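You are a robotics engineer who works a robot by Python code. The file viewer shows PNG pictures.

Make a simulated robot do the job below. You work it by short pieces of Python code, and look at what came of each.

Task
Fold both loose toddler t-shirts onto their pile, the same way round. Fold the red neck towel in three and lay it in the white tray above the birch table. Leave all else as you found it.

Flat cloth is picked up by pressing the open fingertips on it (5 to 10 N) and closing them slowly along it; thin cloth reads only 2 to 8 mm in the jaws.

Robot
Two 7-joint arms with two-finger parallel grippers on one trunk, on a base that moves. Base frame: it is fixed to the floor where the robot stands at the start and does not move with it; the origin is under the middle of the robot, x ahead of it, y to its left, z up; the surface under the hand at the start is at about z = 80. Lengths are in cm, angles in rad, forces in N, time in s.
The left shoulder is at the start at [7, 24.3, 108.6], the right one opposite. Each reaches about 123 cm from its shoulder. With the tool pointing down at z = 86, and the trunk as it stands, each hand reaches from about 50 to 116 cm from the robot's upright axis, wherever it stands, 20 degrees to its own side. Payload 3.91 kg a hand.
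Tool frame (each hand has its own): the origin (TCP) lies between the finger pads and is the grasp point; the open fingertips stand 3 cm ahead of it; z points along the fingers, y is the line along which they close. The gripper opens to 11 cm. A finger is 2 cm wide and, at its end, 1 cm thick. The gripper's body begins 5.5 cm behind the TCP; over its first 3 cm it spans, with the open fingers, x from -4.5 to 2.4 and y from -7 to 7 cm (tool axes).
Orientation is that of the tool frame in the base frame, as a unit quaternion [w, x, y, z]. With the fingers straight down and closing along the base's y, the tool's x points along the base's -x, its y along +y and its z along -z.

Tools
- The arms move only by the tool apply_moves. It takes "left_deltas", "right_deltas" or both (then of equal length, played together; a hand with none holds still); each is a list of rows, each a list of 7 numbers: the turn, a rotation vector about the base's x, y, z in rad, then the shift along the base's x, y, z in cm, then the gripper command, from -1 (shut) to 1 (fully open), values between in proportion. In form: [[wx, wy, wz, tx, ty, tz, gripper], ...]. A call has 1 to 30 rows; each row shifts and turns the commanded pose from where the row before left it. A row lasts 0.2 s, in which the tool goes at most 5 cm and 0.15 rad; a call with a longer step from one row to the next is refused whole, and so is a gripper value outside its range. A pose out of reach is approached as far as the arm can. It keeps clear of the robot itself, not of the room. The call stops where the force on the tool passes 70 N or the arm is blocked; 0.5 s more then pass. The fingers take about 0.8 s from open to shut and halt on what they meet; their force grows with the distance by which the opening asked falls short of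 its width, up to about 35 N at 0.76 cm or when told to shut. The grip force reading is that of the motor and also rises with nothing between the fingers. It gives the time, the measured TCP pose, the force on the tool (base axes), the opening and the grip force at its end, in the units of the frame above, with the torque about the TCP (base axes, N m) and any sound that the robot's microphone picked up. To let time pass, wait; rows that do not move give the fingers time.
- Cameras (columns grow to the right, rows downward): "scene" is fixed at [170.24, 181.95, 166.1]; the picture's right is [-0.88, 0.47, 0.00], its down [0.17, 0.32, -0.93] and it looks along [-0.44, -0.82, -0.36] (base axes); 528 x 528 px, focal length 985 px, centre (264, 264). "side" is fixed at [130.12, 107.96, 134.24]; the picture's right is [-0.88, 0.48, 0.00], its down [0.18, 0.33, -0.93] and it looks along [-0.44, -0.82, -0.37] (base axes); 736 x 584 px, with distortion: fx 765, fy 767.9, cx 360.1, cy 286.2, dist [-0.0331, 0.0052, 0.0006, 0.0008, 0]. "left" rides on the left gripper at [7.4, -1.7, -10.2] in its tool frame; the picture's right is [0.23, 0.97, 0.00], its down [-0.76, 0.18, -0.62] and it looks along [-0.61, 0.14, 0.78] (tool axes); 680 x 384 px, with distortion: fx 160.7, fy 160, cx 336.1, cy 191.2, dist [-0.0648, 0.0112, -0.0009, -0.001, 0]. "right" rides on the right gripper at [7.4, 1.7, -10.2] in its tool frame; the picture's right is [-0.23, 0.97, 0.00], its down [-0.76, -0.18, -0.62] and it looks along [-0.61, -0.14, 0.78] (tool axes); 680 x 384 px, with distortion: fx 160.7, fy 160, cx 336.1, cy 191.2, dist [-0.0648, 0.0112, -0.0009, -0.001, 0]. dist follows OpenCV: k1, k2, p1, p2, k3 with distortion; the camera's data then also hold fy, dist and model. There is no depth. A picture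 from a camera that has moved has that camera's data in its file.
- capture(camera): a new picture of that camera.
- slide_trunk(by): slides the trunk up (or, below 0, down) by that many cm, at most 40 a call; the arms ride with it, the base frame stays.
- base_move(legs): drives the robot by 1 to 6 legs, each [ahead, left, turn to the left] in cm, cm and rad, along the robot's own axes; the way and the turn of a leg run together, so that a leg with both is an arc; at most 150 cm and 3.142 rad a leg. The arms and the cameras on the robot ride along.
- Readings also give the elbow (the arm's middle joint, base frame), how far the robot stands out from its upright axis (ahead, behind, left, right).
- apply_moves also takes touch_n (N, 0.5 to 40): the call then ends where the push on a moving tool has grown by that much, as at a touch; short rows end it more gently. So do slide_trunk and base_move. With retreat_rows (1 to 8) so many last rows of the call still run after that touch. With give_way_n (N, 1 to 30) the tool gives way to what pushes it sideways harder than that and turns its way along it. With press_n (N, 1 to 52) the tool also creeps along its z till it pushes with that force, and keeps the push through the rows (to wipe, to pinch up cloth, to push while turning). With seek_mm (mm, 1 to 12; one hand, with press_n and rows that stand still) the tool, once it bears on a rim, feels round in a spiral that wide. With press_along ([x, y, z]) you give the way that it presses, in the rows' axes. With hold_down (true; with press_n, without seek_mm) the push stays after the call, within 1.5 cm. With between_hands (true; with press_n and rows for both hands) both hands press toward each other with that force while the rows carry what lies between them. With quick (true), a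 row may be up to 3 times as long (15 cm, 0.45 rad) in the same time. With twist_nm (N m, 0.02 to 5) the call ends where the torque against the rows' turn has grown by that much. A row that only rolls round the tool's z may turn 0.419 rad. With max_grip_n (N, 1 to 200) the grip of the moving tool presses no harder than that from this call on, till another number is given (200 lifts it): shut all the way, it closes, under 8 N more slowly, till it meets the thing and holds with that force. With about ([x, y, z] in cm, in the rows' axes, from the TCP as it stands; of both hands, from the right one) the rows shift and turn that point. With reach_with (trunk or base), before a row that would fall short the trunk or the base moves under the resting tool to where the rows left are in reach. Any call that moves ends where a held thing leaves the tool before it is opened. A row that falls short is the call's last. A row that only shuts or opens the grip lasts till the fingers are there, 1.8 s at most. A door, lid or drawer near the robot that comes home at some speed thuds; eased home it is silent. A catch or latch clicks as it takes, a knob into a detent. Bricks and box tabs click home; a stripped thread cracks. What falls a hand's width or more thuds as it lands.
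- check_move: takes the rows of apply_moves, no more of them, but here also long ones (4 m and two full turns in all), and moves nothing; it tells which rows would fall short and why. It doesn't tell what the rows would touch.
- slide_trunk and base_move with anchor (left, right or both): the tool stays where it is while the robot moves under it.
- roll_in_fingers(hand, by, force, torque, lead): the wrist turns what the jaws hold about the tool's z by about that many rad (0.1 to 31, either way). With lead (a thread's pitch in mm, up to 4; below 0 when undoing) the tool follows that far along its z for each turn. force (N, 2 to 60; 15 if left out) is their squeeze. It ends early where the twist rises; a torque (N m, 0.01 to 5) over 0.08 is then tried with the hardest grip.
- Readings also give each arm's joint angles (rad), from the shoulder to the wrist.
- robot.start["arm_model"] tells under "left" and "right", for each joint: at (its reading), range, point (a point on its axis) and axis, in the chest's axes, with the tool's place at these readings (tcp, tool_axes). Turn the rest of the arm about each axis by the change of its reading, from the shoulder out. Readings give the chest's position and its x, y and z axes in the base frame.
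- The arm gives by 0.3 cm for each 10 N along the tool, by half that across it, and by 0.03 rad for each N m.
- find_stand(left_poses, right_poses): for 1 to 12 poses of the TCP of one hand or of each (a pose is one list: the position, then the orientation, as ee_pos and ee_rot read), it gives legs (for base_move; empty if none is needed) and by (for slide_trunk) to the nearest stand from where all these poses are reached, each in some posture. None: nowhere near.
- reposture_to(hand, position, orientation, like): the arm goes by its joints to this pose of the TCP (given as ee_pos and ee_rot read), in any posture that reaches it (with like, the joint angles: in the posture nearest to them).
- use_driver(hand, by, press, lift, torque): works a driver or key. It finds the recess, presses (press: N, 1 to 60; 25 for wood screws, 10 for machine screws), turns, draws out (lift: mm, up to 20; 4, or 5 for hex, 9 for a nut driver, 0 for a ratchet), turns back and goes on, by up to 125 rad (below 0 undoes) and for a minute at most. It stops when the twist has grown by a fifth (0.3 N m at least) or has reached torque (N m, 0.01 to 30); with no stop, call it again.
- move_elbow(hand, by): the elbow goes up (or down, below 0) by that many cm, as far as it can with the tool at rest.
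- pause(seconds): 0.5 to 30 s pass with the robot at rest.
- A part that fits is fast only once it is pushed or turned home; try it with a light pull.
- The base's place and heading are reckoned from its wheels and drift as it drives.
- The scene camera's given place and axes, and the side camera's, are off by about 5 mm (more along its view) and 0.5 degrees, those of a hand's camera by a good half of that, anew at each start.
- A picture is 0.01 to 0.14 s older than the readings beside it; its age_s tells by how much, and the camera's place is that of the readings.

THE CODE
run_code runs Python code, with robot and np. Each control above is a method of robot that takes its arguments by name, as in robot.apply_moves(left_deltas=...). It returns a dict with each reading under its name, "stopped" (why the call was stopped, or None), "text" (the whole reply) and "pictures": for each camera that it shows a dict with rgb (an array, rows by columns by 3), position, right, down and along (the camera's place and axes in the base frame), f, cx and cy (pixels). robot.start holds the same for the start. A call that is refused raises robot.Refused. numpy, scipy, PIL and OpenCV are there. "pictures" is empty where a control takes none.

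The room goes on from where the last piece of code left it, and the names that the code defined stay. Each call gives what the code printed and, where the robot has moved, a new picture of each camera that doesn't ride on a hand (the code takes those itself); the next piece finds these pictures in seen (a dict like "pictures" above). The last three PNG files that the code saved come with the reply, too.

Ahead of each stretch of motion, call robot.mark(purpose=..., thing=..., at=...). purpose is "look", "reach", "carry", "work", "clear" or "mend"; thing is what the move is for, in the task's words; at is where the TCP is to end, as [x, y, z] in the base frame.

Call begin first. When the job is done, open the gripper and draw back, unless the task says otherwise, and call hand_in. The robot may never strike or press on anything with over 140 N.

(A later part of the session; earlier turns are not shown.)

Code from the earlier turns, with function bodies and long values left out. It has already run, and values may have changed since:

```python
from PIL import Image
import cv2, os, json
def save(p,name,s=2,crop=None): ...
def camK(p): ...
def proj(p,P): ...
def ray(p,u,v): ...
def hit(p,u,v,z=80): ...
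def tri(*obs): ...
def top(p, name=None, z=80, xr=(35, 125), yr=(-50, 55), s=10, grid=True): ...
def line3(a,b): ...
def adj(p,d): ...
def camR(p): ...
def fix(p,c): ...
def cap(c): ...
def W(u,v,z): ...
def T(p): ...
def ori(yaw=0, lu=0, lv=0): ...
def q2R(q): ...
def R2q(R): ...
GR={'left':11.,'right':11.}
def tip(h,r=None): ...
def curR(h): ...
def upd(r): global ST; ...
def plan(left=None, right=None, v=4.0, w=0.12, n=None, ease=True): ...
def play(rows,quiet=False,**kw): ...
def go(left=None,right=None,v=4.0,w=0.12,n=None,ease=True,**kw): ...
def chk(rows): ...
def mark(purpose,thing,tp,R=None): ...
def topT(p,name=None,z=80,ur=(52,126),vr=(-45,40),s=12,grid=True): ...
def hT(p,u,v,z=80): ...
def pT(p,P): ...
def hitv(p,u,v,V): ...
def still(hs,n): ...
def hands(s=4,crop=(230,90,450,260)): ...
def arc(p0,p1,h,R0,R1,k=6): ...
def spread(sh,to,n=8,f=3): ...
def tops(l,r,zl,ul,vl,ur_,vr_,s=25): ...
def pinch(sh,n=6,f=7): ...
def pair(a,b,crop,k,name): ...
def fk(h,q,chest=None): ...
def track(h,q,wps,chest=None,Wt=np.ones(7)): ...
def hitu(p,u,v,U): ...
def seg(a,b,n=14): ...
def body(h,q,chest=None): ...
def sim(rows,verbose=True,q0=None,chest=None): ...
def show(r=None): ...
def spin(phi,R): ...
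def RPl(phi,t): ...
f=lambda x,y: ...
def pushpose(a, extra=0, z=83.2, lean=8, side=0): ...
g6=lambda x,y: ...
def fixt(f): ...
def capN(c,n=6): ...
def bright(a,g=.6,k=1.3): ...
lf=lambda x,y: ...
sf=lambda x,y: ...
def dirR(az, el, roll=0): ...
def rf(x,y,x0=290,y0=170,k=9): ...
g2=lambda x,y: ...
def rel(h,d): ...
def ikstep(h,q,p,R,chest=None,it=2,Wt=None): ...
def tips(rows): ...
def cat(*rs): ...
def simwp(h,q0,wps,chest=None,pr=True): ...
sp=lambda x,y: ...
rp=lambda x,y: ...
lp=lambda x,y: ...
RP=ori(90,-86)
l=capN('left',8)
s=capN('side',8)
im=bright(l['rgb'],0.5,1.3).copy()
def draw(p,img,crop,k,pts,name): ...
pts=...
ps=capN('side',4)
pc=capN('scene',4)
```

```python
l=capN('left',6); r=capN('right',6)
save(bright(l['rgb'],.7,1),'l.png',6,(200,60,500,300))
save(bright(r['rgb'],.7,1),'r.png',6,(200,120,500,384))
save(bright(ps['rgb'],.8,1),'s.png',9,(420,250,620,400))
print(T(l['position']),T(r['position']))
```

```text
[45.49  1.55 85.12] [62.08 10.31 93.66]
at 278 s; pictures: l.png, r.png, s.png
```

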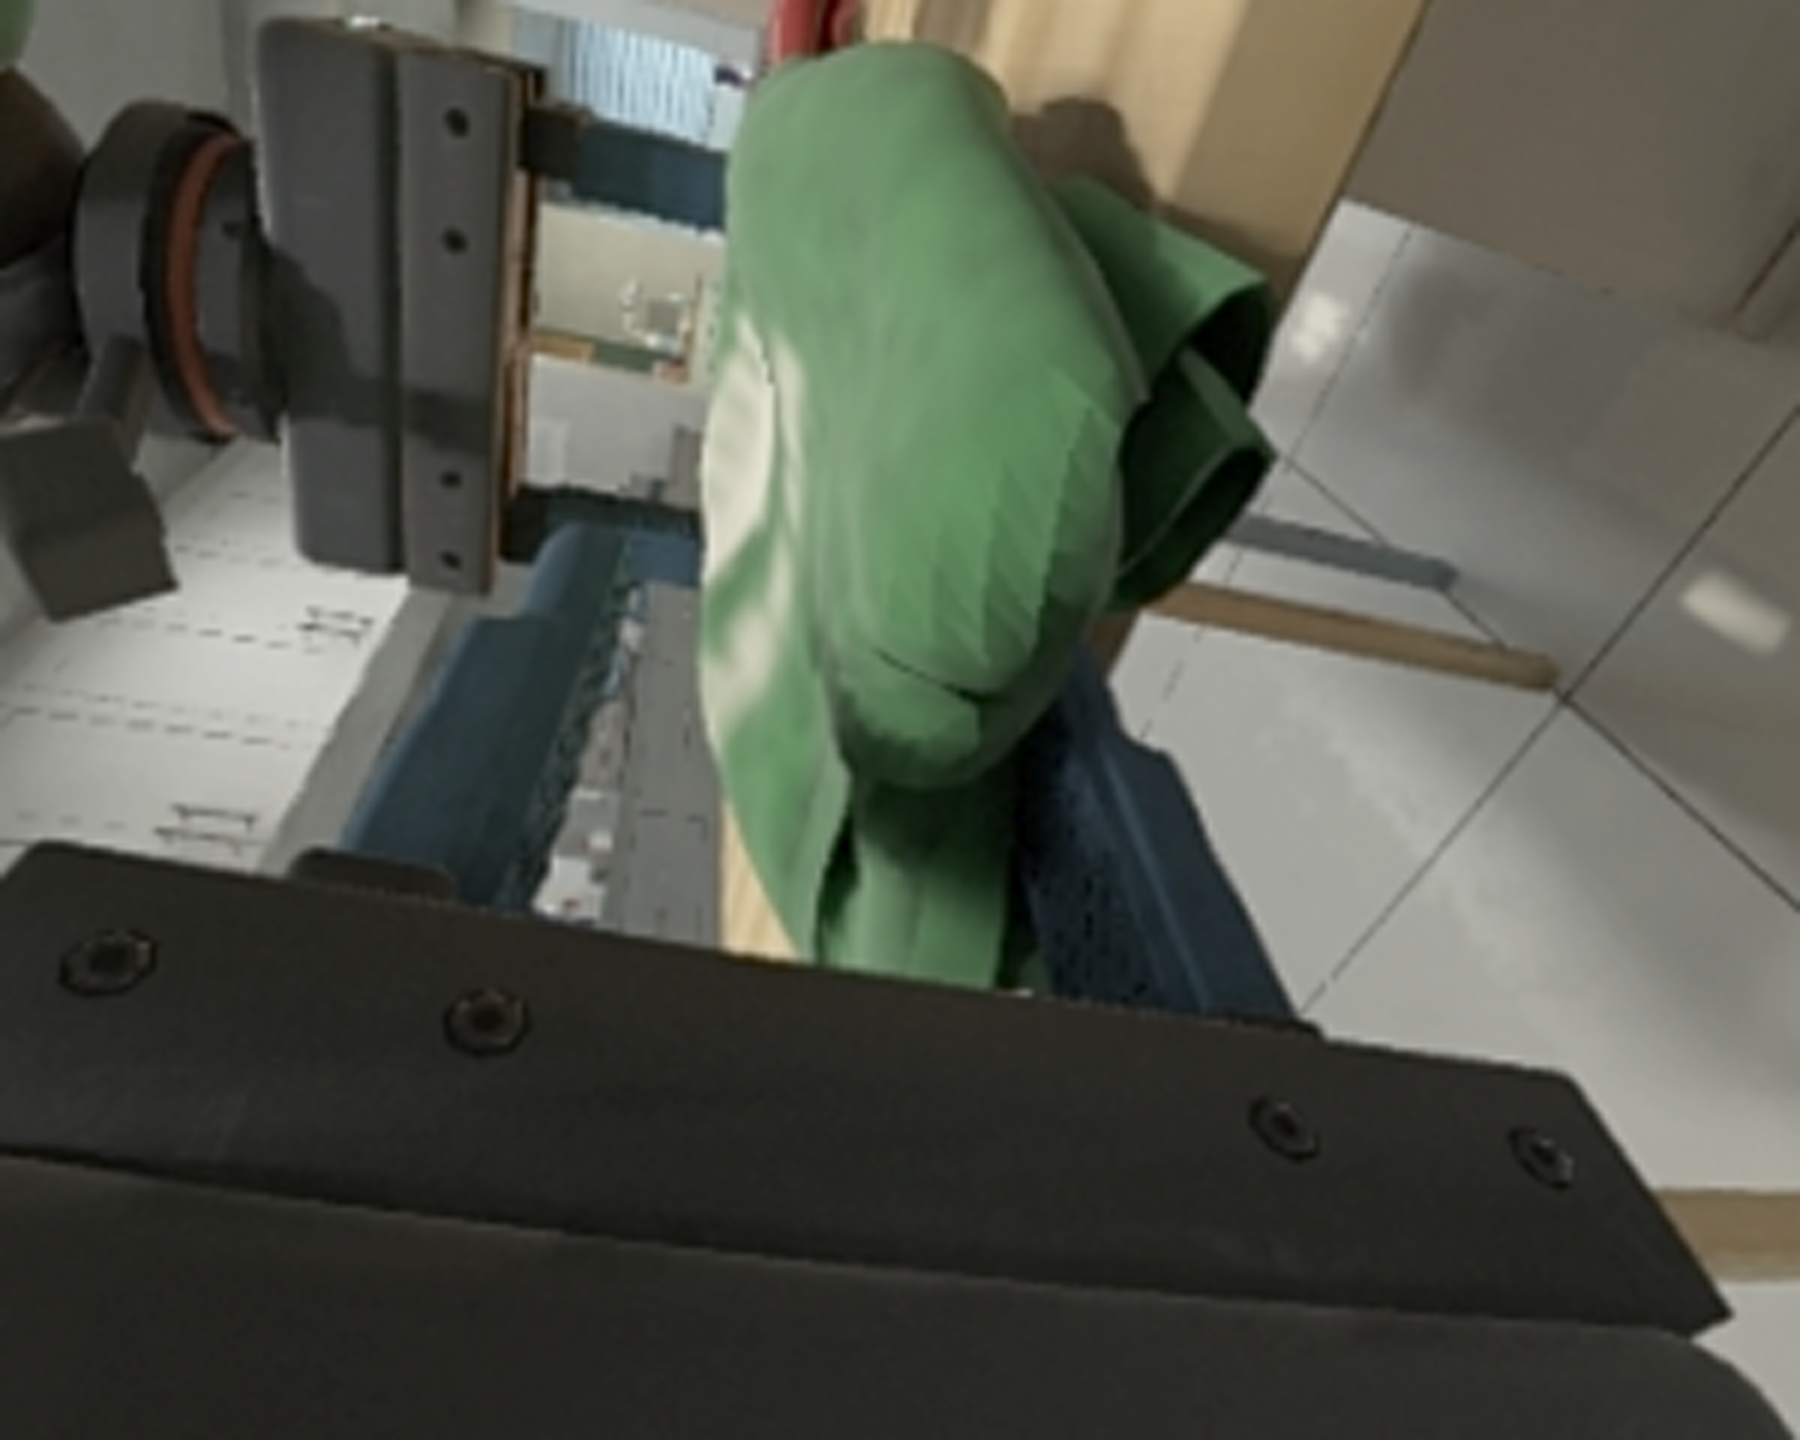

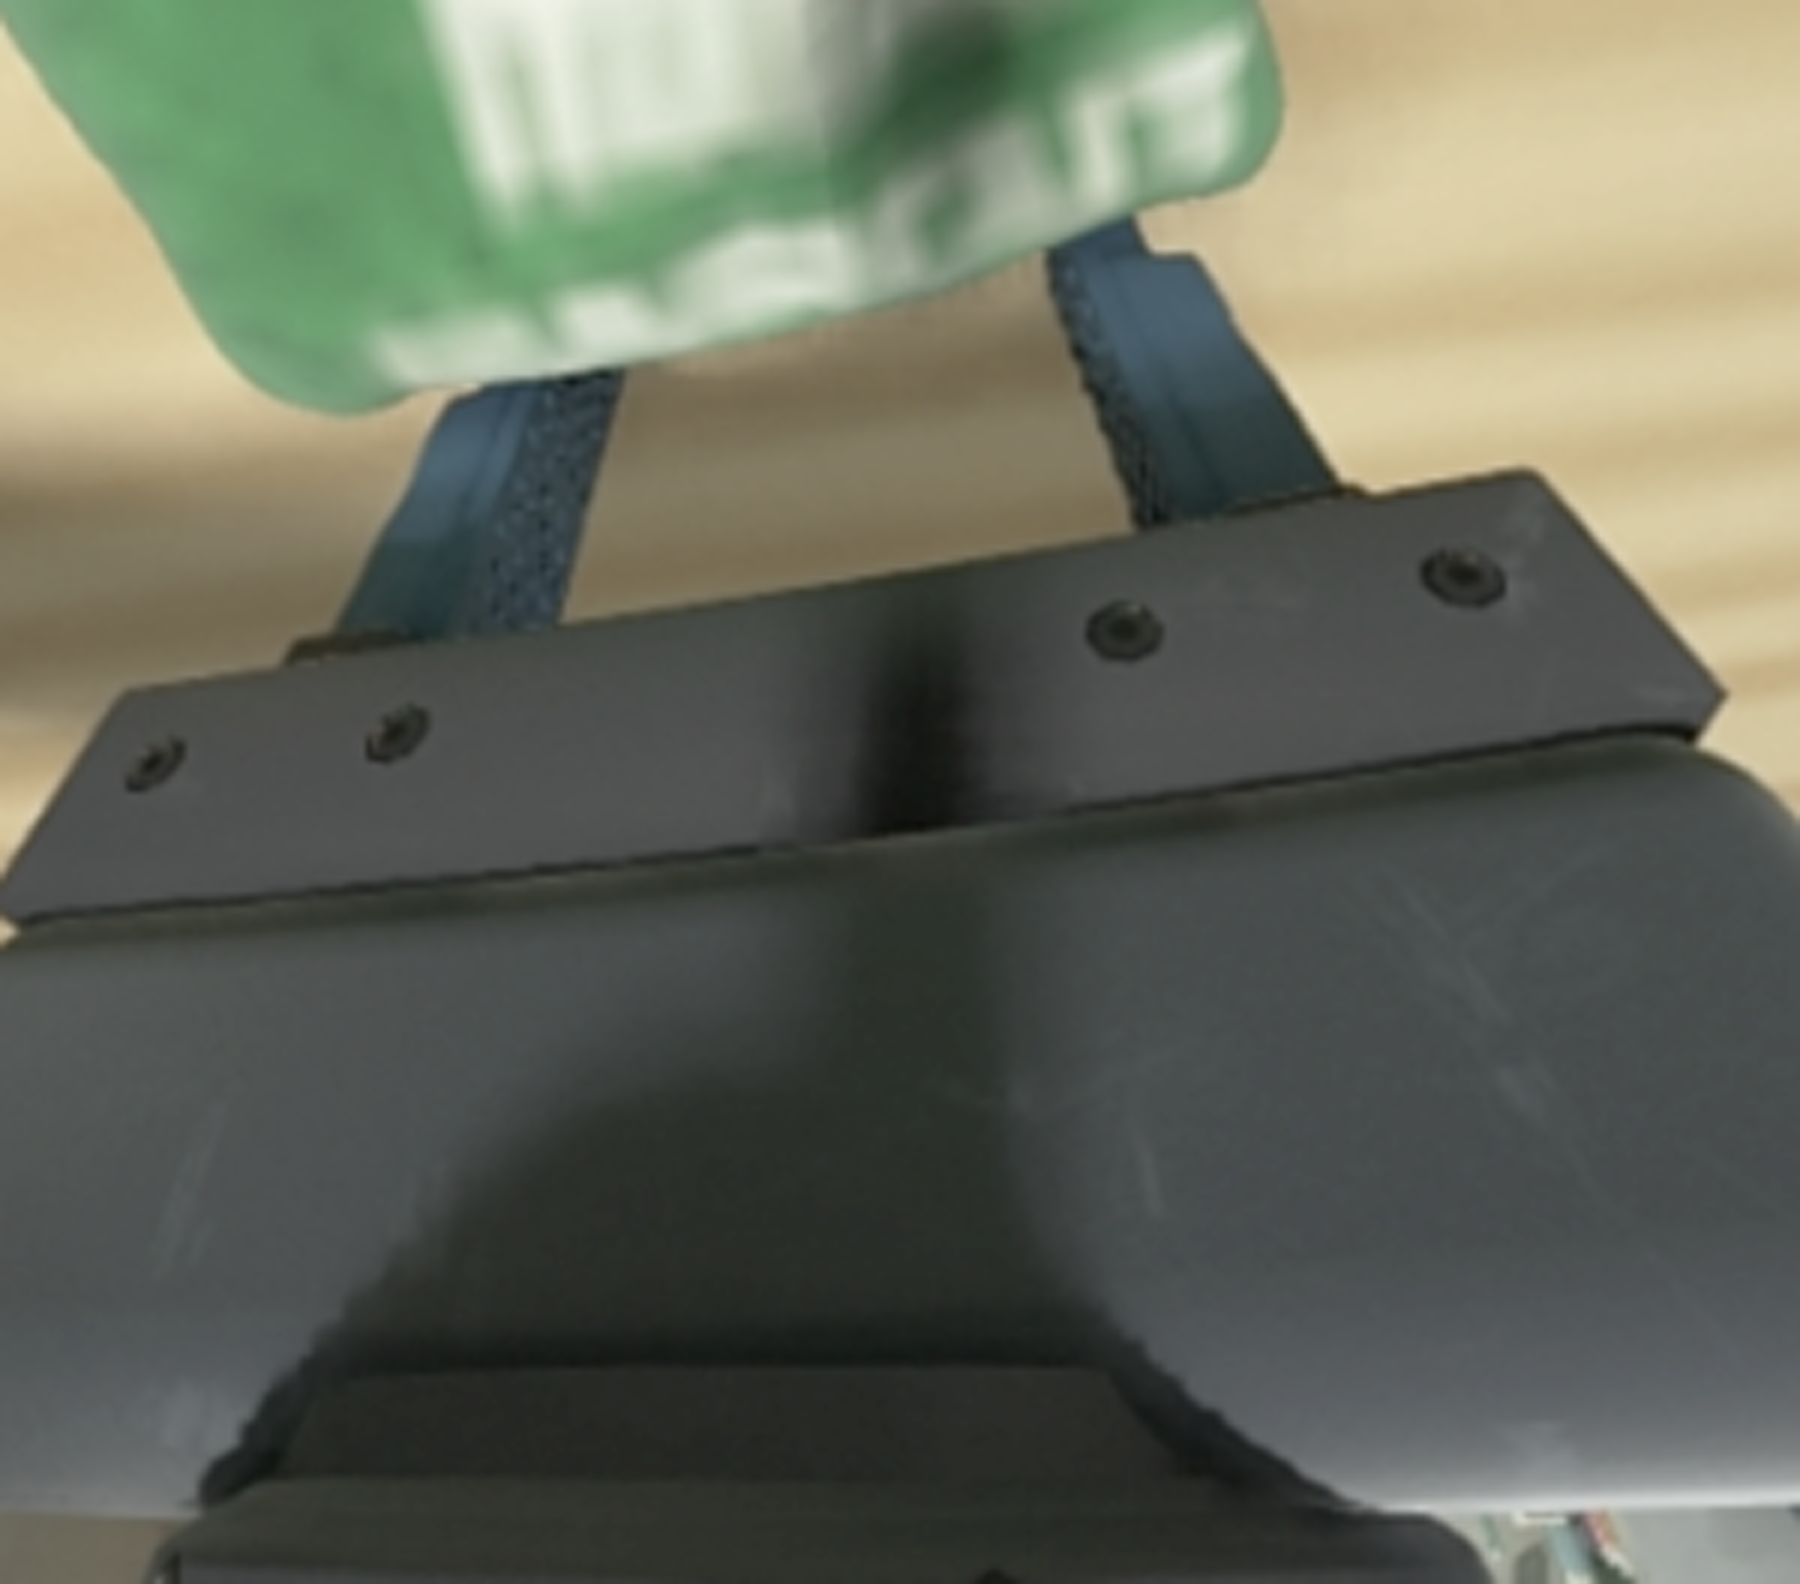

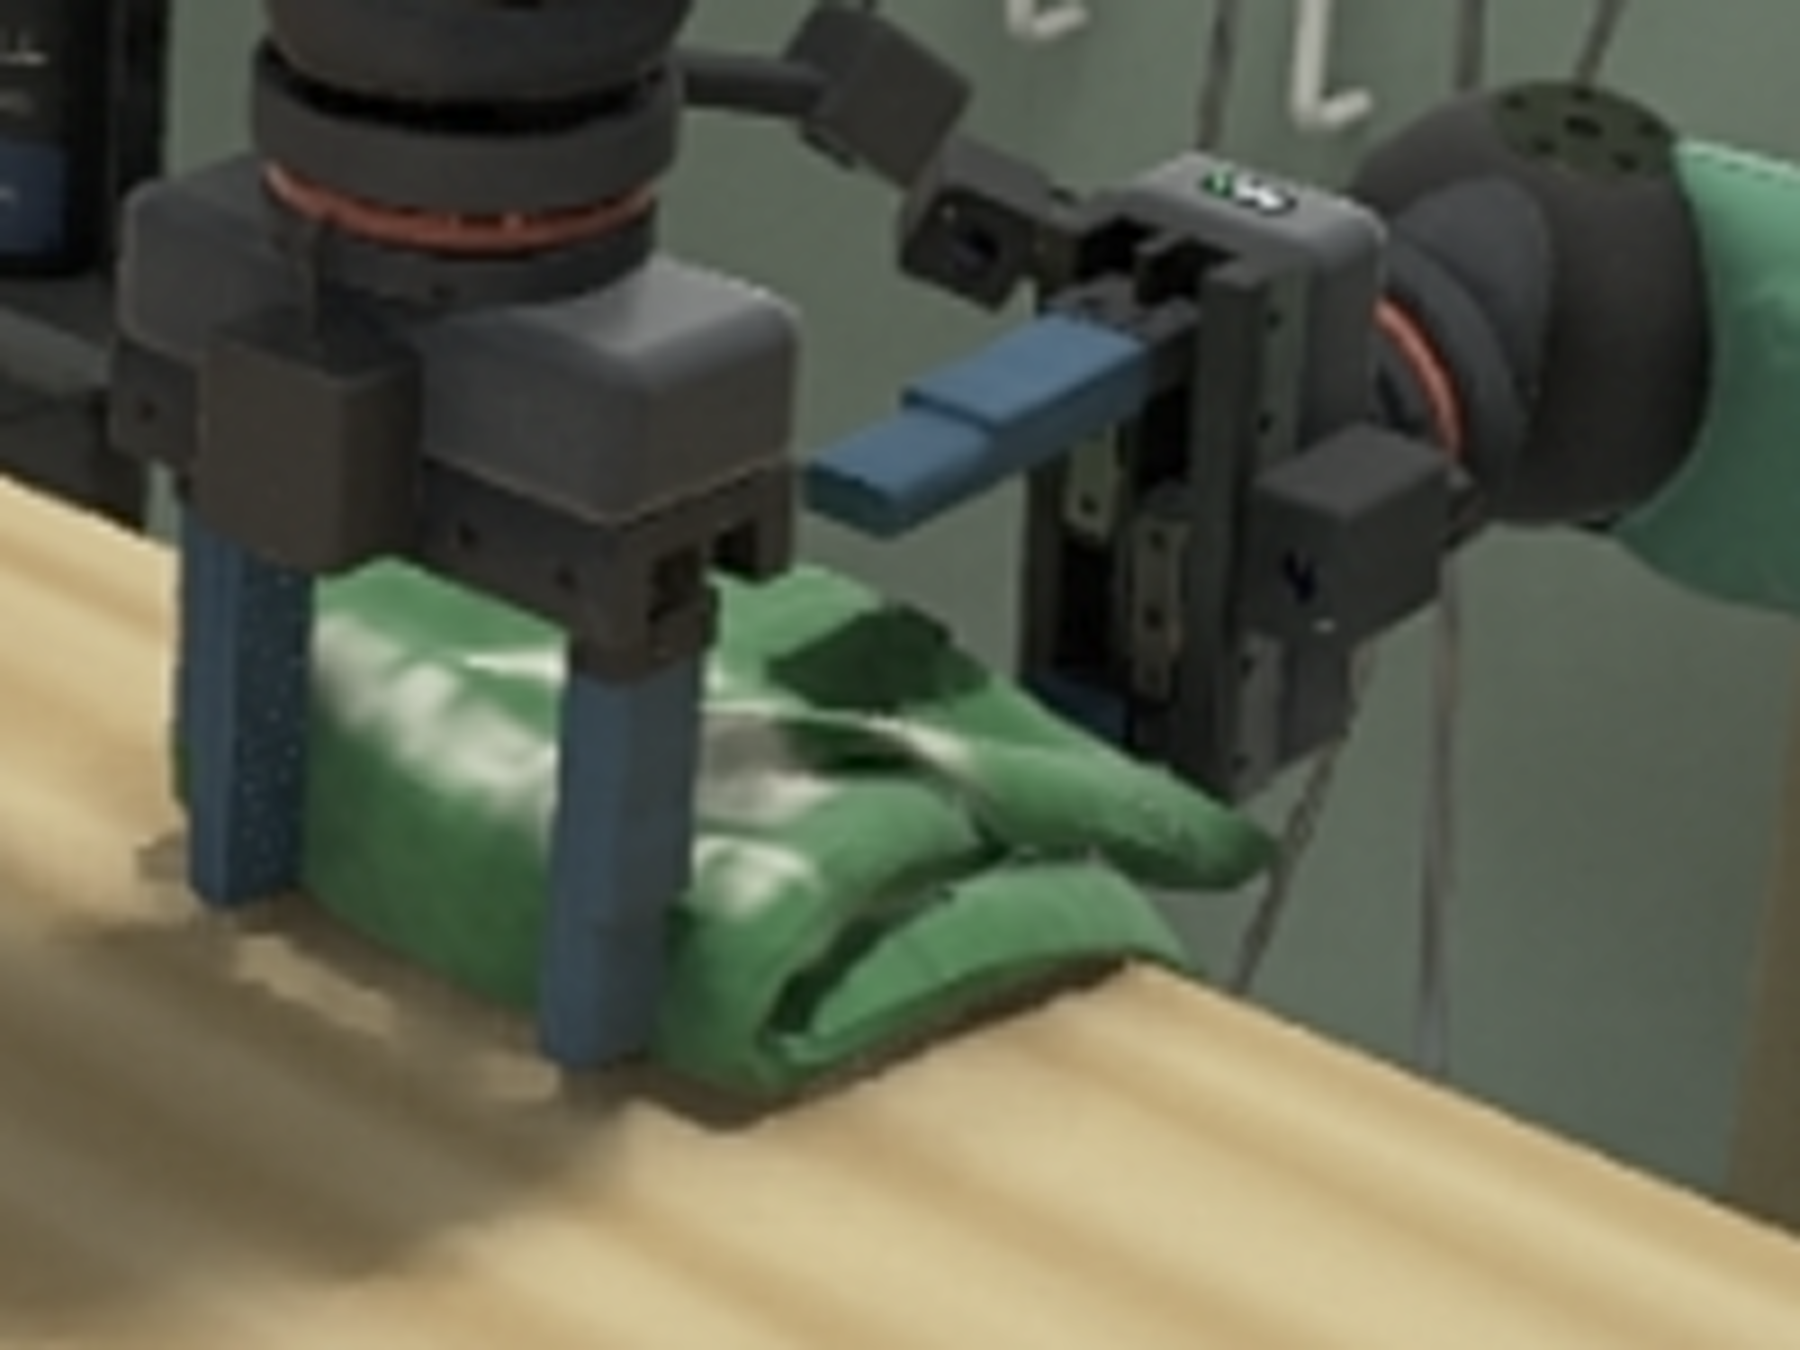

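```python
def atU(p,x,y,u):
    d=T(ray(p,x,y));o=T(p['position']);return np.round(o+d*(u-o[0])/d[0],1)
for nm,(X,Y) in dict(c1=(1265,285),c2=(1275,455),c3=(1130,600),root=(1070,185),topend=(1130,420),collar=(1000,750),top=(880,45)).items():
    x,y=200+X/6,60+Y/6
    print(nm,[tuple(atU(l,x,y,u)) for u in (53,55,57,58.3)])
draw(l,bright(l['rgb'],.7,1),(200,60,500,300),6,[((58.5,v,80),(255,0,0)) for v in range(-2,18,2)]+[((58.5,v,77),(255,255,0)) for v in range(-2,18,2)]+[((u,7.6,79.7-(58-u)*(-.07)),(0,255,255)) for u in range(50,59)],'l.png')
```

```text
c1 [(np.float64(53.0), np.float64(2.2), np.float64(81.0)), (np.float64(55.0), np.float64(2.4), np.float64(79.9)), (np.float64(57.0), np.float64(2.5), np.float64(78.8)), (np.float64(58.3), np.float64(2.6), np.float64(78.1))]
c2 [(np.float64(53.0), np.float64(3.4), np.float64(80.3)), (np.float64(55.0), np.float64(3.8), np.float64(79.0)), (np.float64(57.0), np.float64(4.3), np.float64(77.7)), (np.float64(58.3), np.float64(4.6), np.float64(76.8))]
c3 [(np.float64(53.0), np.float64(4.9), np.float64(80.9)), (np.float64(55.0), np.float64(5.8), np.float64(79.8)), (np.float64(57.0), np.float64(6.7), np.float64(78.7)), (np.float64(58.3), np.float64(7.2), np.float64(77.9))]
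root [(np.float64(53.0), np.float64(1.9), np.float64(82.7)), (np.float64(55.0), np.float64(2.0), np.float64(82.1)), (np.float64(57.0), np.float64(2.1), np.float64(81.4)), (np.float64(58.3), np.float64(2.2), np.float64(81.0))]
topend [(np.float64(53.0), np.float64(3.4), np.float64(81.6)), (np.float64(55.0), np.float64(3.8), np.float64(80.7)), (np.float64(57.0), np.float64(4.3), np.float64(79.7)), (np.float64(58.3), np.float64(4.6), np.float64(79.1))]
collar [(np.float64(53.0), np.float64(6.7), np.float64(81.5)), (np.float64(55.0), np.float64(8.1), np.float64(80.5)), (np.float64(57.0), np.float64(9.5), np.float64(79.6)), (np.float64(58.3), np.float64(10.4), np.float64(79.0))]
top [(np.float64(53.0), np.float64(1.5), np.float64(84.2)), (np.float64(55.0), np.float64(1.4), np.float64(84.0)), (np.float64(57.0), np.float64(1.4), np.float64(83.7)), (np.float64(58.3), np.float64(1.4), np.float64(83.6))]
at 278 s; pictures: l.png
```

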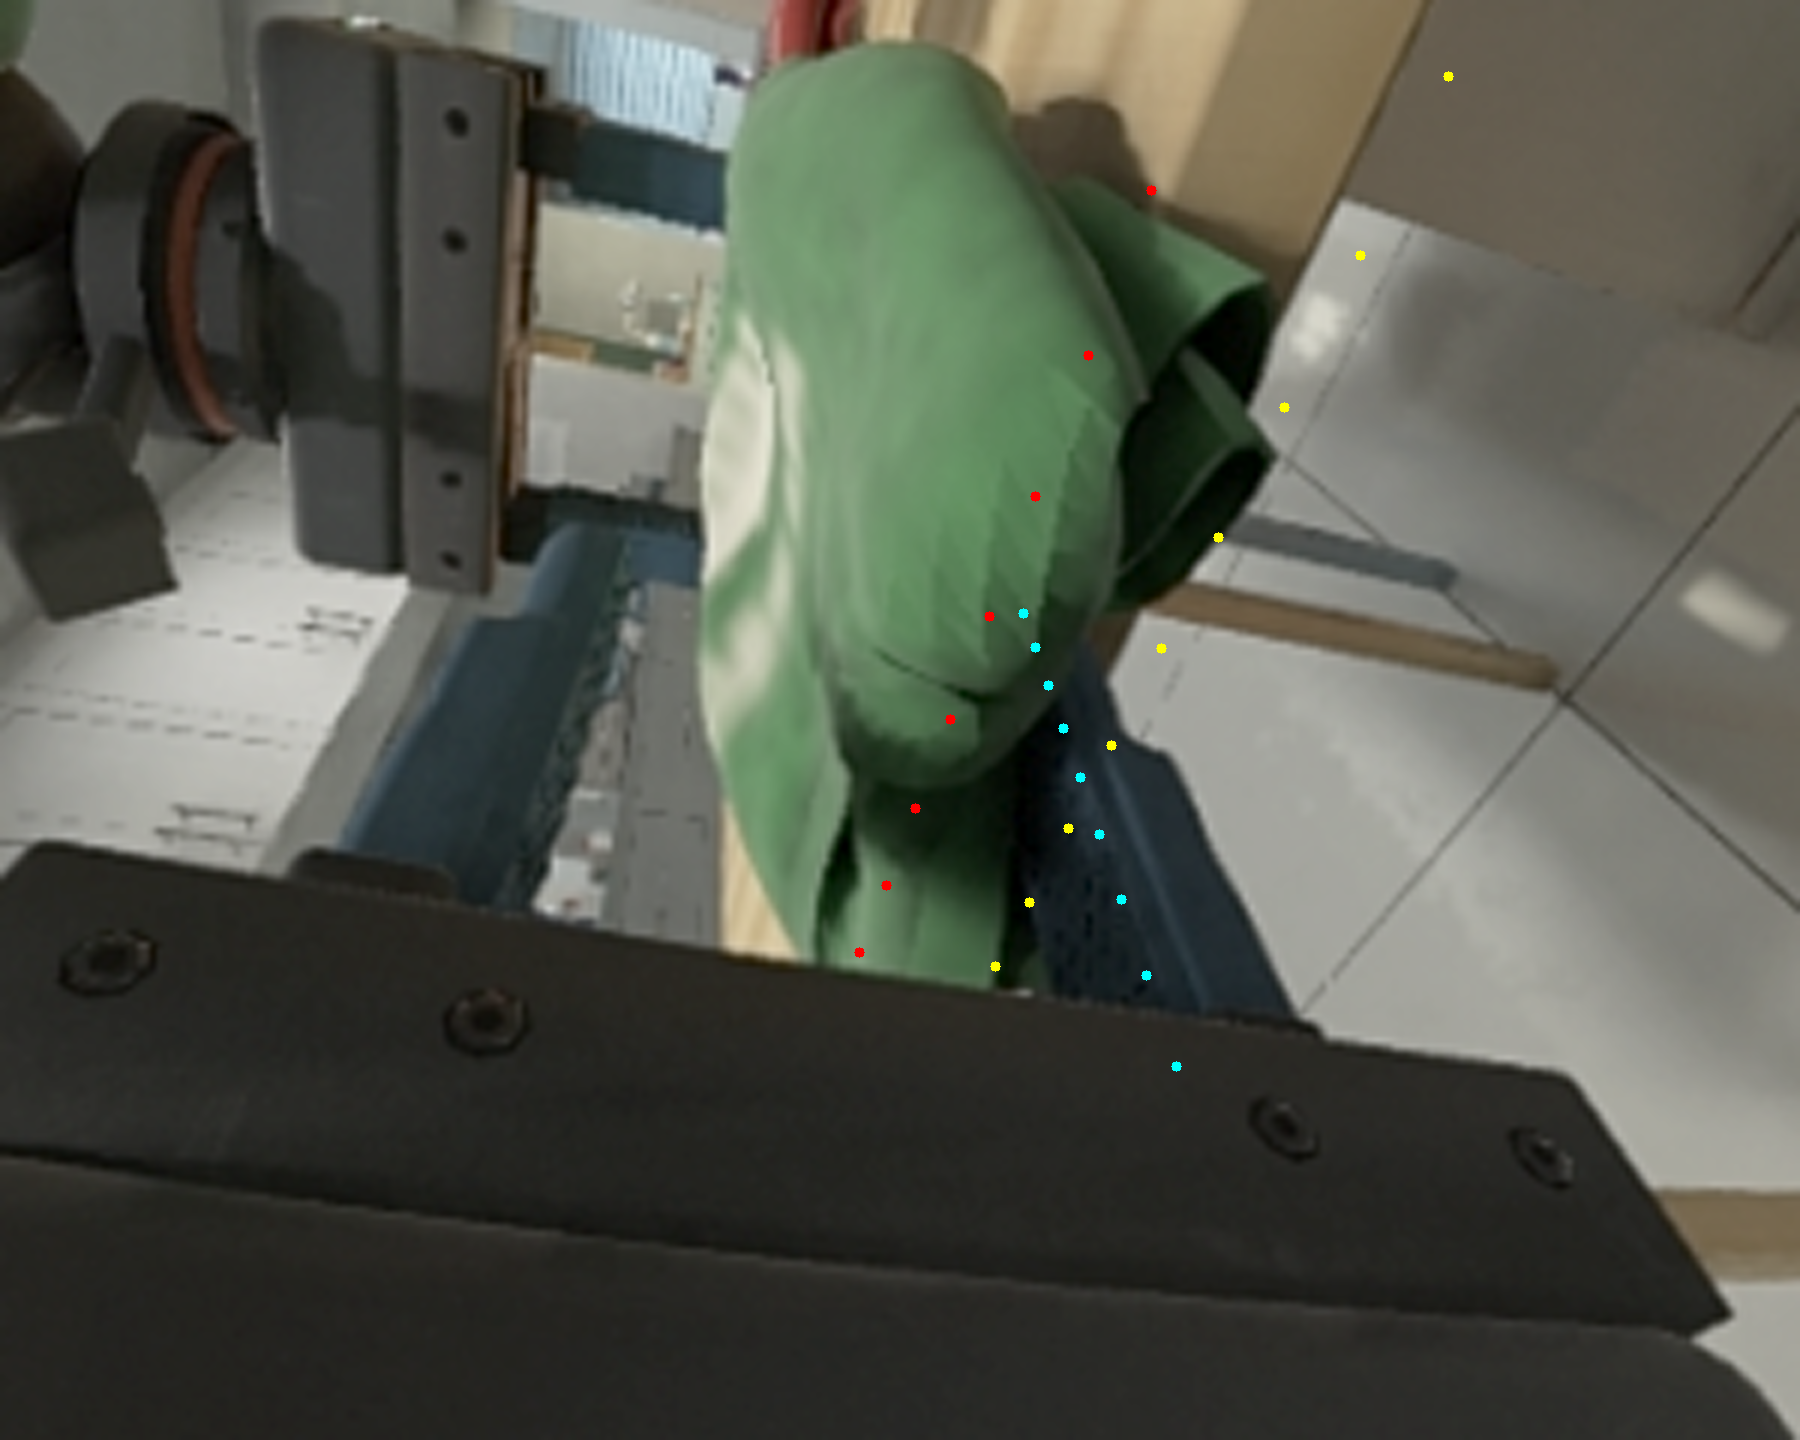

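```python
rows=plan(left=[((55.0,8.6,82.4),RP,6.3),((53.8,8.6,81.3),RP,9.8)],v=1.5)
print(robot.check_move(**rows)['text'][:300]); sim(rows)
mark('mend','green t-shirt',(53.8,8.6,81.3),RP)
play(rows)
l=capN('left',4); ps=capN('side',4)
save(bright(l['rgb'],.7,1),'l.png',5,(200,60,500,300))
save(bright(ps['rgb'],.8,1),'s.png',7,(420,250,620,400))
```

```text
every row is in reach
5 rows; tight: {'left joint': (0.02, 4, 7)}
    left elbow [15.01 55.85 80.  ] [-0.16  0.71 -0.83  2.38 -1.14 -1.28  2.98]
    right elbow [ 51.04 -38.11 104.83] [ 1.23  0.11 -1.55  1.61 -1.91  1.56 -1.85]
t 278.9 stopped None
  left tip [53.81  8.61 81.34] w 9.84 ff 0.0 F [ 0.27 -0.16 -0.1 ] elb [13.06 54.98 79.4 ] q [-0.2   0.69 -0.78  2.38 -1.14 -1.23  2.96]
  right tip [69.31  8.68 80.54] w 6.93 ff 0.1 F [0.22 0.05 0.4 ] elb [ 50.98 -38.39 104.7 ] q [ 1.23  0.11 -1.55  1.61 -1.91  1.56 -1.85]
at 280 s; pictures: scene, side, l.png, s.png
```

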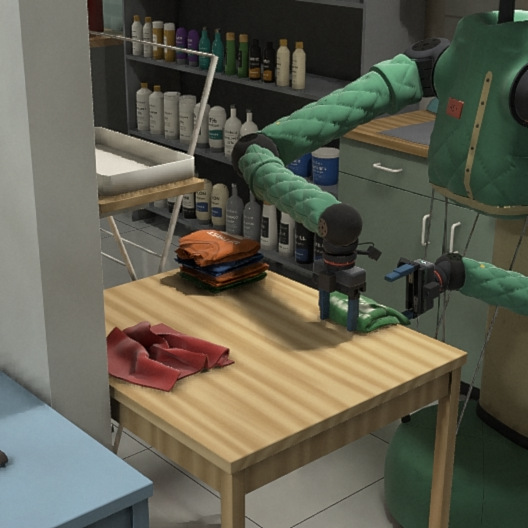

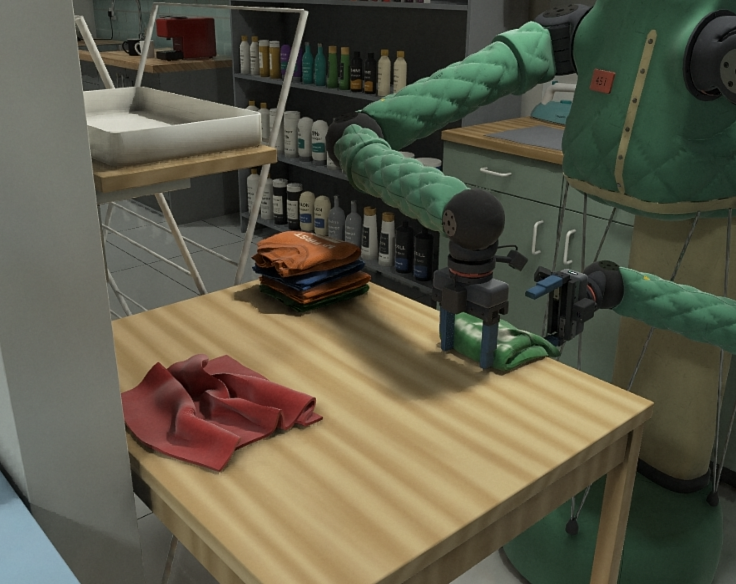

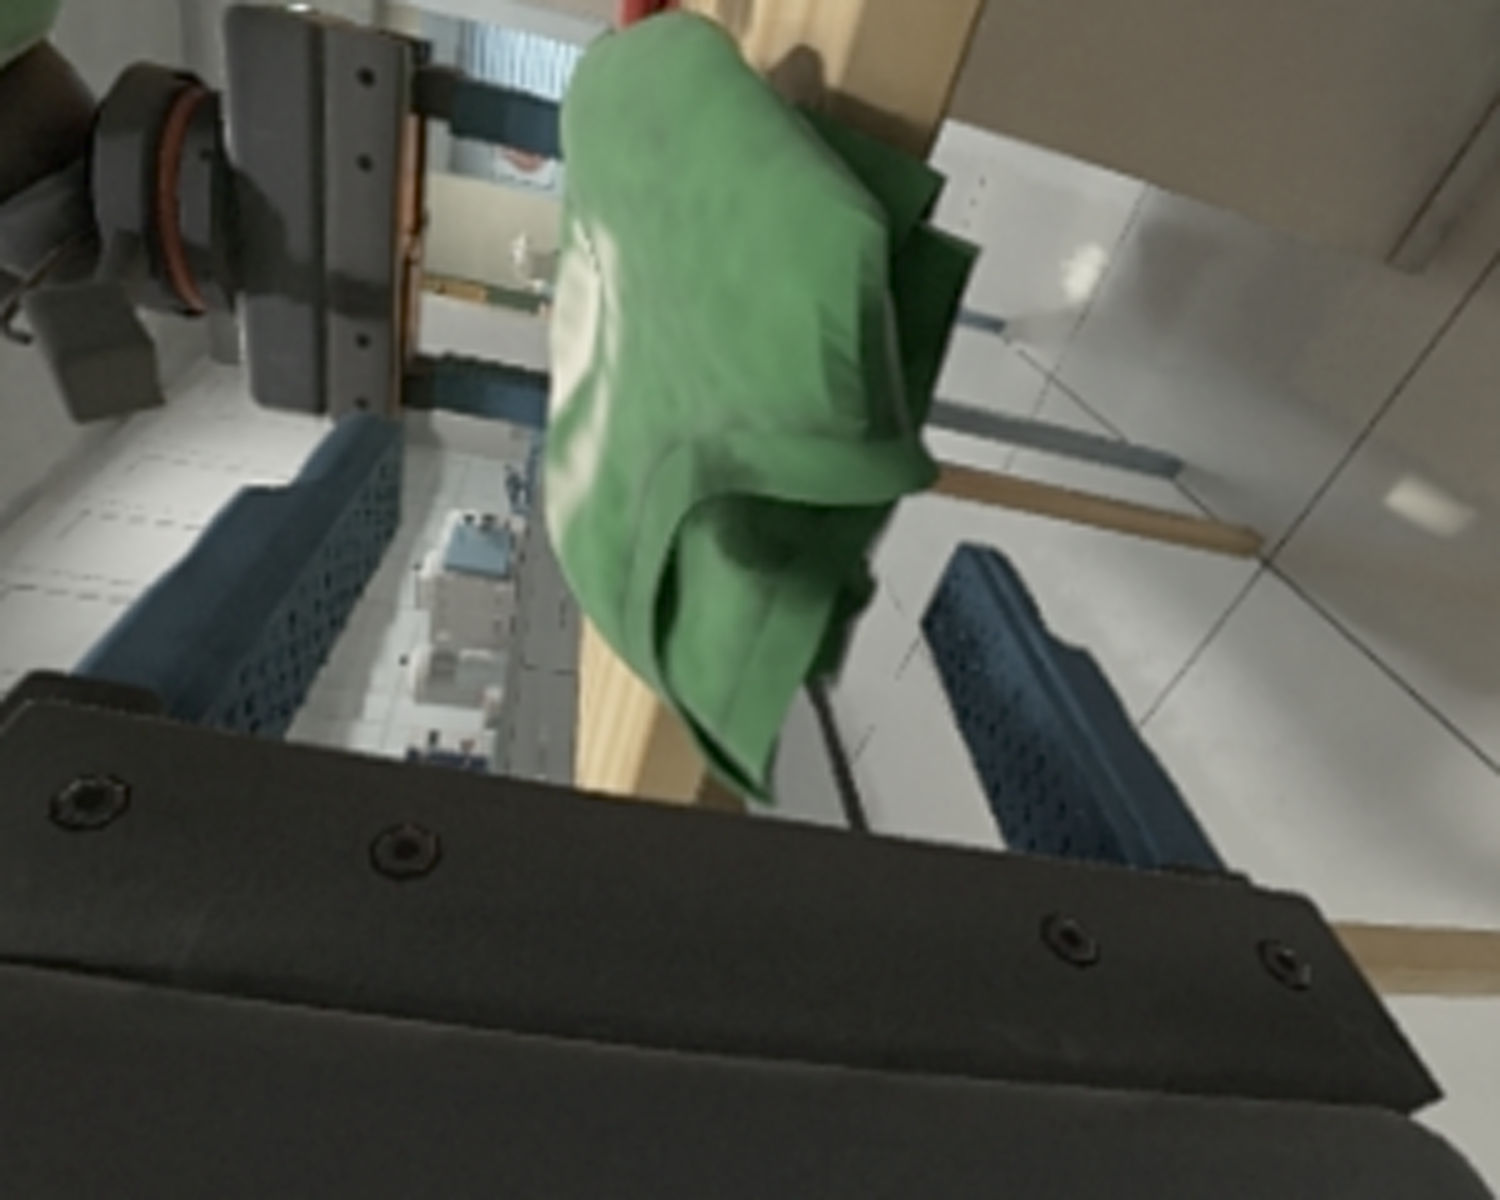

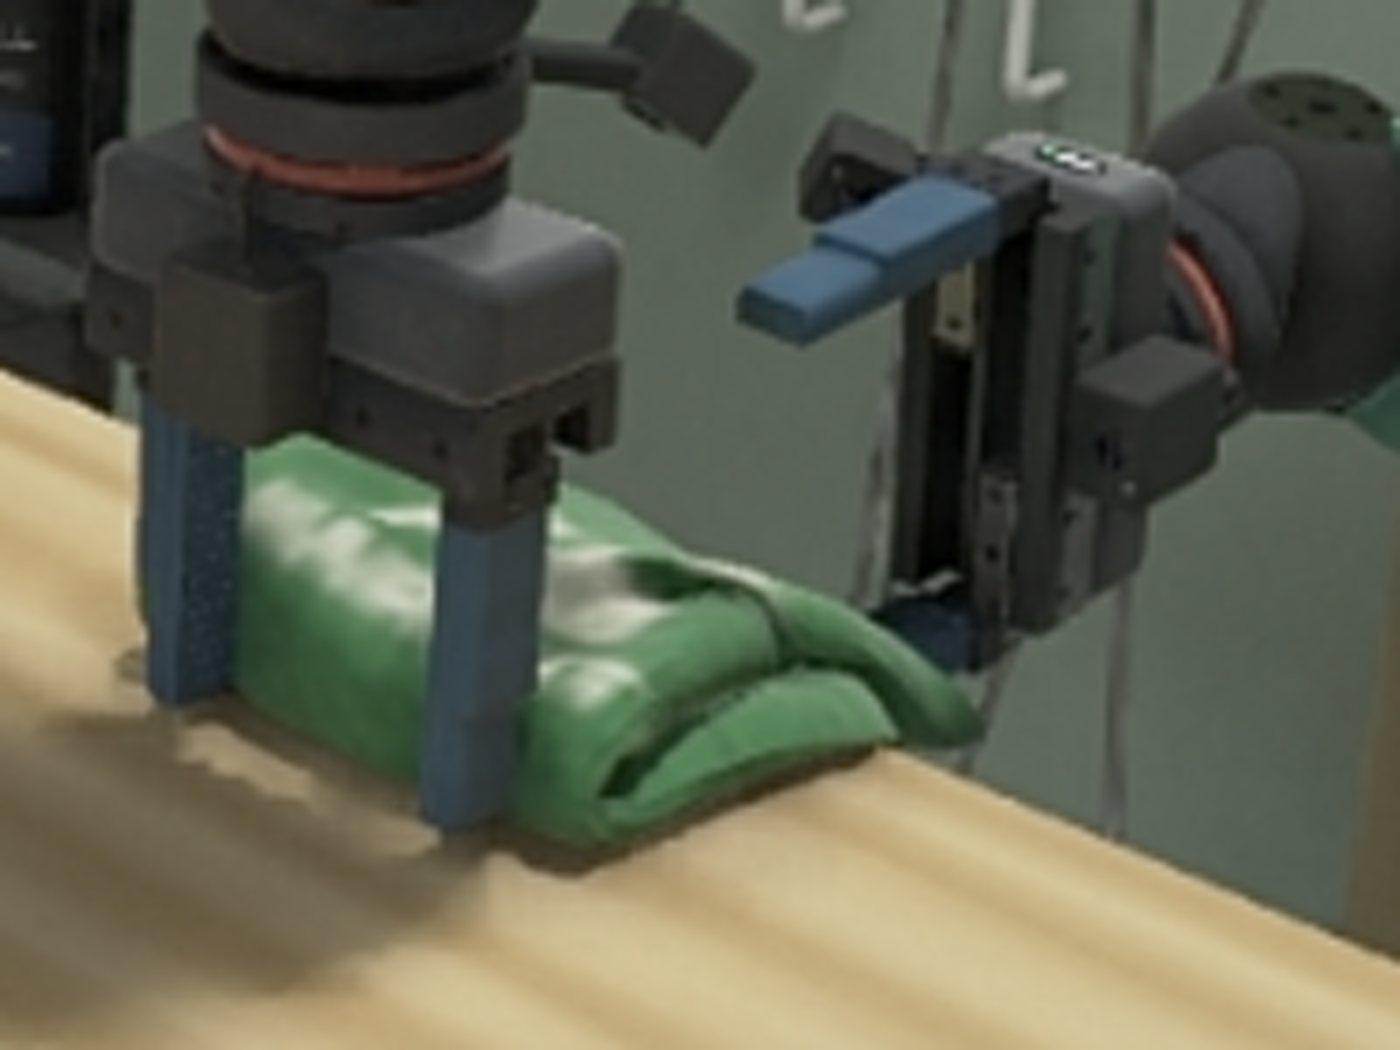

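```python
for nm,(X,Y) in dict(c1=(940,180),c2=(975,250),m1=(935,400),m2=(895,510),m3=(872,580),le=(830,680),collar=(935,470),tl=(770,800),tr=(888,230)).items():
    x,y=200+X/5,60+Y/5
    print(nm,[tuple(map(float,atU(l,x,y,u))) for u in (53,55,57,58.3)])
print(T(tri((l,200+770/5,60+800/5),(ps,420+985/7,250+735/7))[0]))
```

```text
c1 [(53.0, 2.3, 79.3), (55.0, 2.4, 78.6), (57.0, 2.5, 77.8), (58.3, 2.6, 77.3)]
c2 [(53.0, 3.0, 78.5), (55.0, 3.2, 77.6), (57.0, 3.5, 76.6), (58.3, 3.6, 76.0)]
m1 [(53.0, 5.2, 78.1), (55.0, 5.8, 77.1), (57.0, 6.4, 76.2), (58.3, 6.8, 75.5)]
m2 [(53.0, 7.1, 78.0), (55.0, 8.1, 77.0), (57.0, 9.0, 76.0), (58.3, 9.6, 75.3)]
m3 [(53.0, 8.6, 77.9), (55.0, 9.7, 76.8), (57.0, 10.9, 75.8), (58.3, 11.7, 75.1)]
le [(53.0, 11.0, 77.8), (55.0, 12.6, 76.7), (57.0, 14.2, 75.7), (58.3, 15.2, 75.0)]
collar [(53.0, 6.3, 77.6), (55.0, 7.1, 76.6), (57.0, 7.9, 75.5), (58.3, 8.4, 74.8)]
tl [(53.0, 14.7, 77.9), (55.0, 16.9, 76.9), (57.0, 19.1, 75.8), (58.3, 20.5, 75.2)]
tr [(53.0, 3.1, 79.8), (55.0, 3.3, 79.1), (57.0, 3.5, 78.4), (58.3, 3.7, 77.9)]
[53.21 14.99 77.78]
at 280 s; pictures: none, as the robot has not moved
```

```python
def lf(u,ztop,w): return ((u,8.6,ztop+w/2),RP,w)
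r1=plan(left=[lf(55.2,74.5,10.9),lf(59.7,74.3,10.9)],v=1.3)
print(robot.check_move(**r1)['text'][:300]); sim(r1)
mark('mend','green t-shirt',(57.7,8.6,82.7),RP)
r=play(r1,touch_n=6)
l=capN('left',4)
save(bright(l['rgb'],.7,1),'l.png',5,(200,60,500,300))
```

```text
every row is in reach
6 rows; tight: {'left joint': (0.02, 1, 7)}
    left elbow [15.87 53.81 78.53] [-0.14  0.67 -0.73  2.29 -1.06 -1.17  2.98]
    right elbow [ 50.95 -38.22 104.83] [ 1.23  0.11 -1.55  1.61 -1.91  1.56 -1.85]
t 282.9 stopped None
  left tip [59.72  8.58 79.73] w 10.95 ff 0.0 F [ 0.17 -0.14 -0.2 ] elb [ 9.69 49.99 76.1 ] q [-0.24  0.55 -0.58  2.29 -1.09 -1.03  2.89]
  right tip [69.31  8.68 80.54] w 6.93 ff 0.2 F [-0.35  0.28  0.3 ] elb [ 51.  -38.3 104.7] q [ 1.23  0.11 -1.55  1.61 -1.91  1.56 -1.85]
at 283 s; pictures: scene, side, l.png
```

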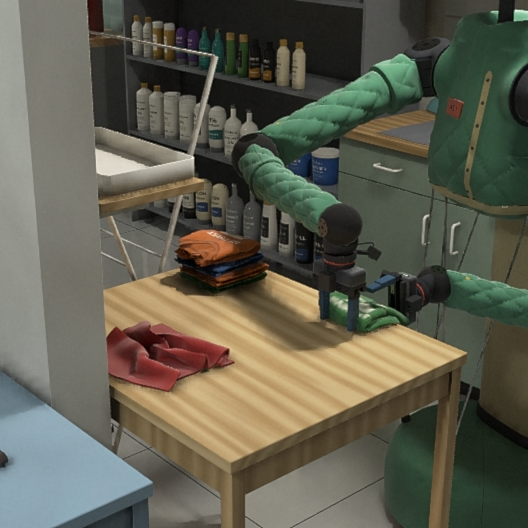

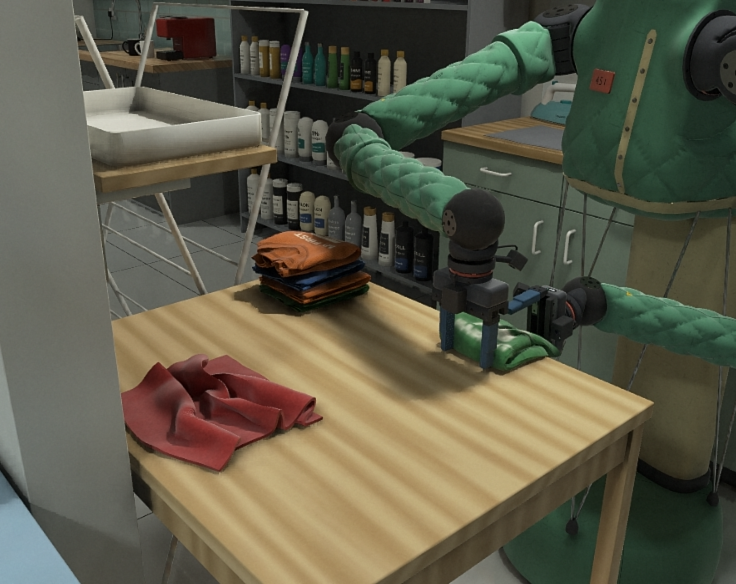

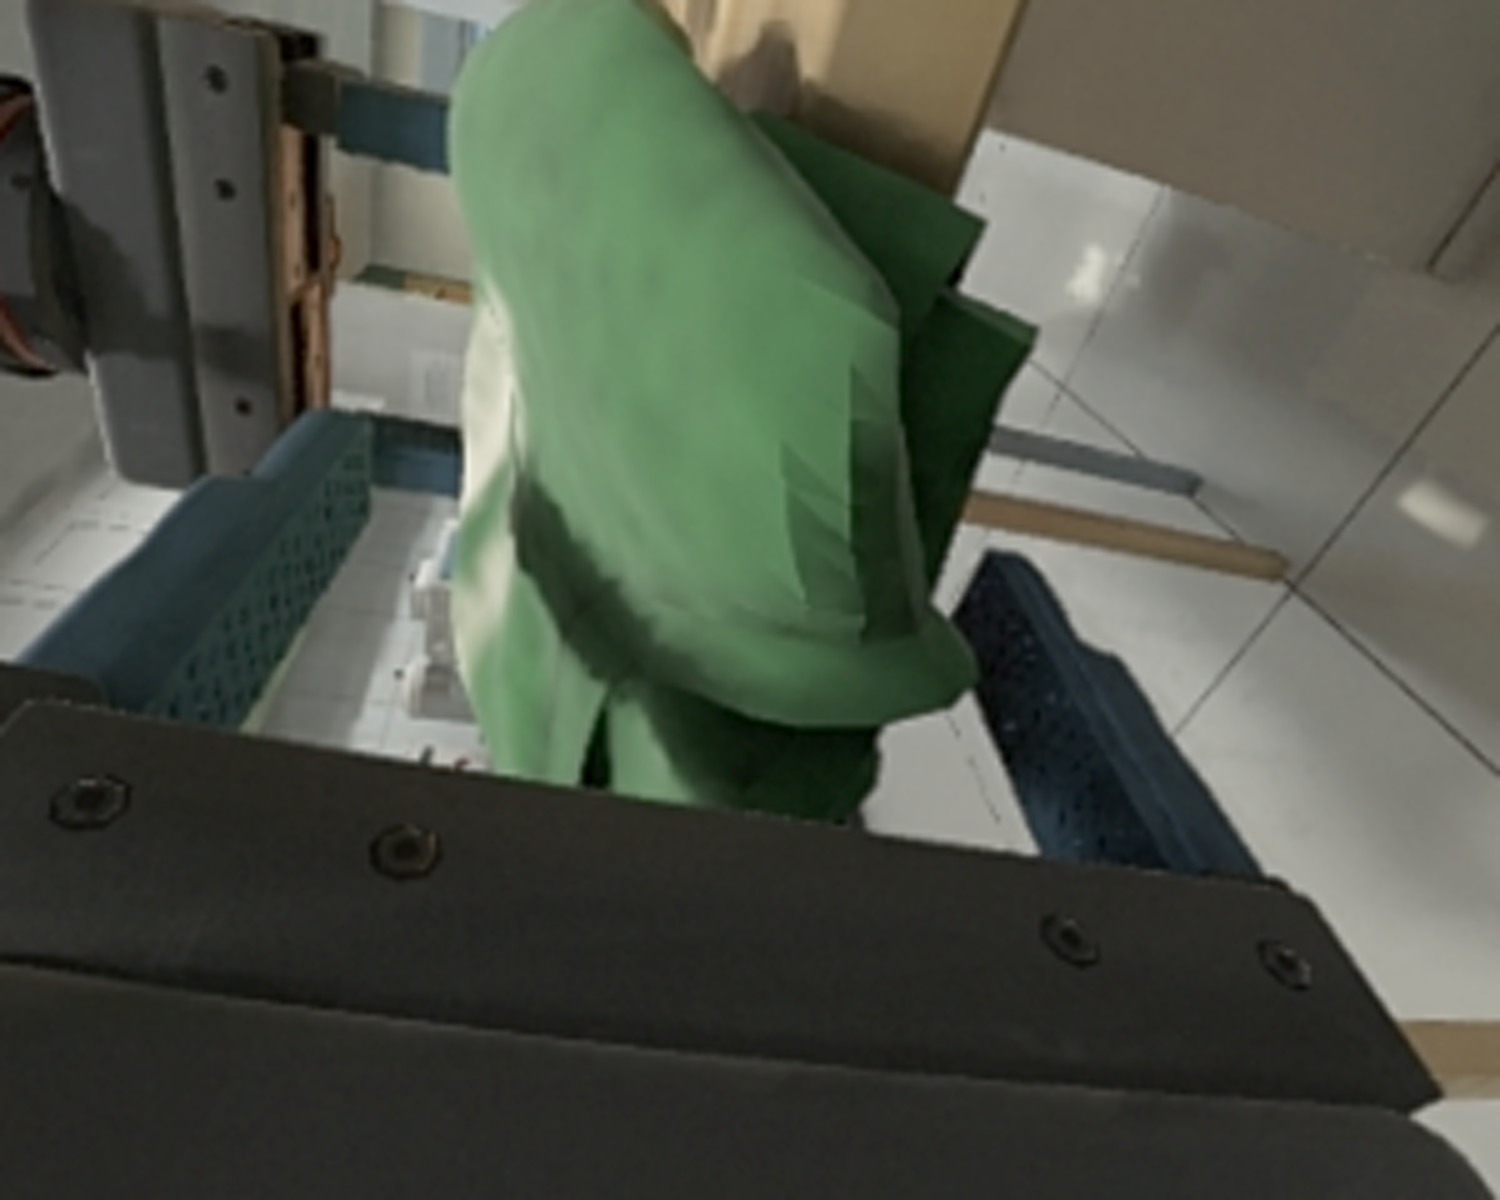

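```python
l0=dict(l); 
r2=plan(left=[lf(59.6,75.8,10.0),lf(57.9,77.0,9.0),lf(57.3,78.4,7.4),lf(57.4,79.7,5.8)],v=1.0)
print(robot.check_move(**r2)['text'][:300]); sim(r2)
r=play(r2)
l=capN('left',4); ps=capN('side',4)
save(bright(l['rgb'],.7,1),'l.png',5,(200,60,500,300))
save(bright(ps['rgb'],.8,1),'s.png',7,(420,250,620,400))
```

```text
every row is in reach
6 rows; tight: {'left joint': (0.12, 0, 7)}
    left elbow [ 8.74 50.55 76.37] [-0.27  0.56 -0.59  2.36 -1.08 -1.07  2.84]
    right elbow [ 50.99 -38.14 104.83] [ 1.23  0.11 -1.55  1.61 -1.91  1.56 -1.85]
t 284.4 stopped None
  left tip [57.37  8.58 82.57] w 5.82 ff 0.3 F [ 0.54 -0.33 -0.5 ] elb [ 6.09 48.54 75.6 ] q [-0.31  0.5  -0.54  2.37 -1.07 -1.01  2.79]
  right tip [69.33  8.68 80.53] w 6.93 ff 0.0 F [ 0.49 -0.11  0.3 ] elb [ 51.  -38.3 104.7] q [ 1.23  0.11 -1.55  1.61 -1.91  1.56 -1.85]
at 285 s; pictures: scene, side, l.png, s.png
```

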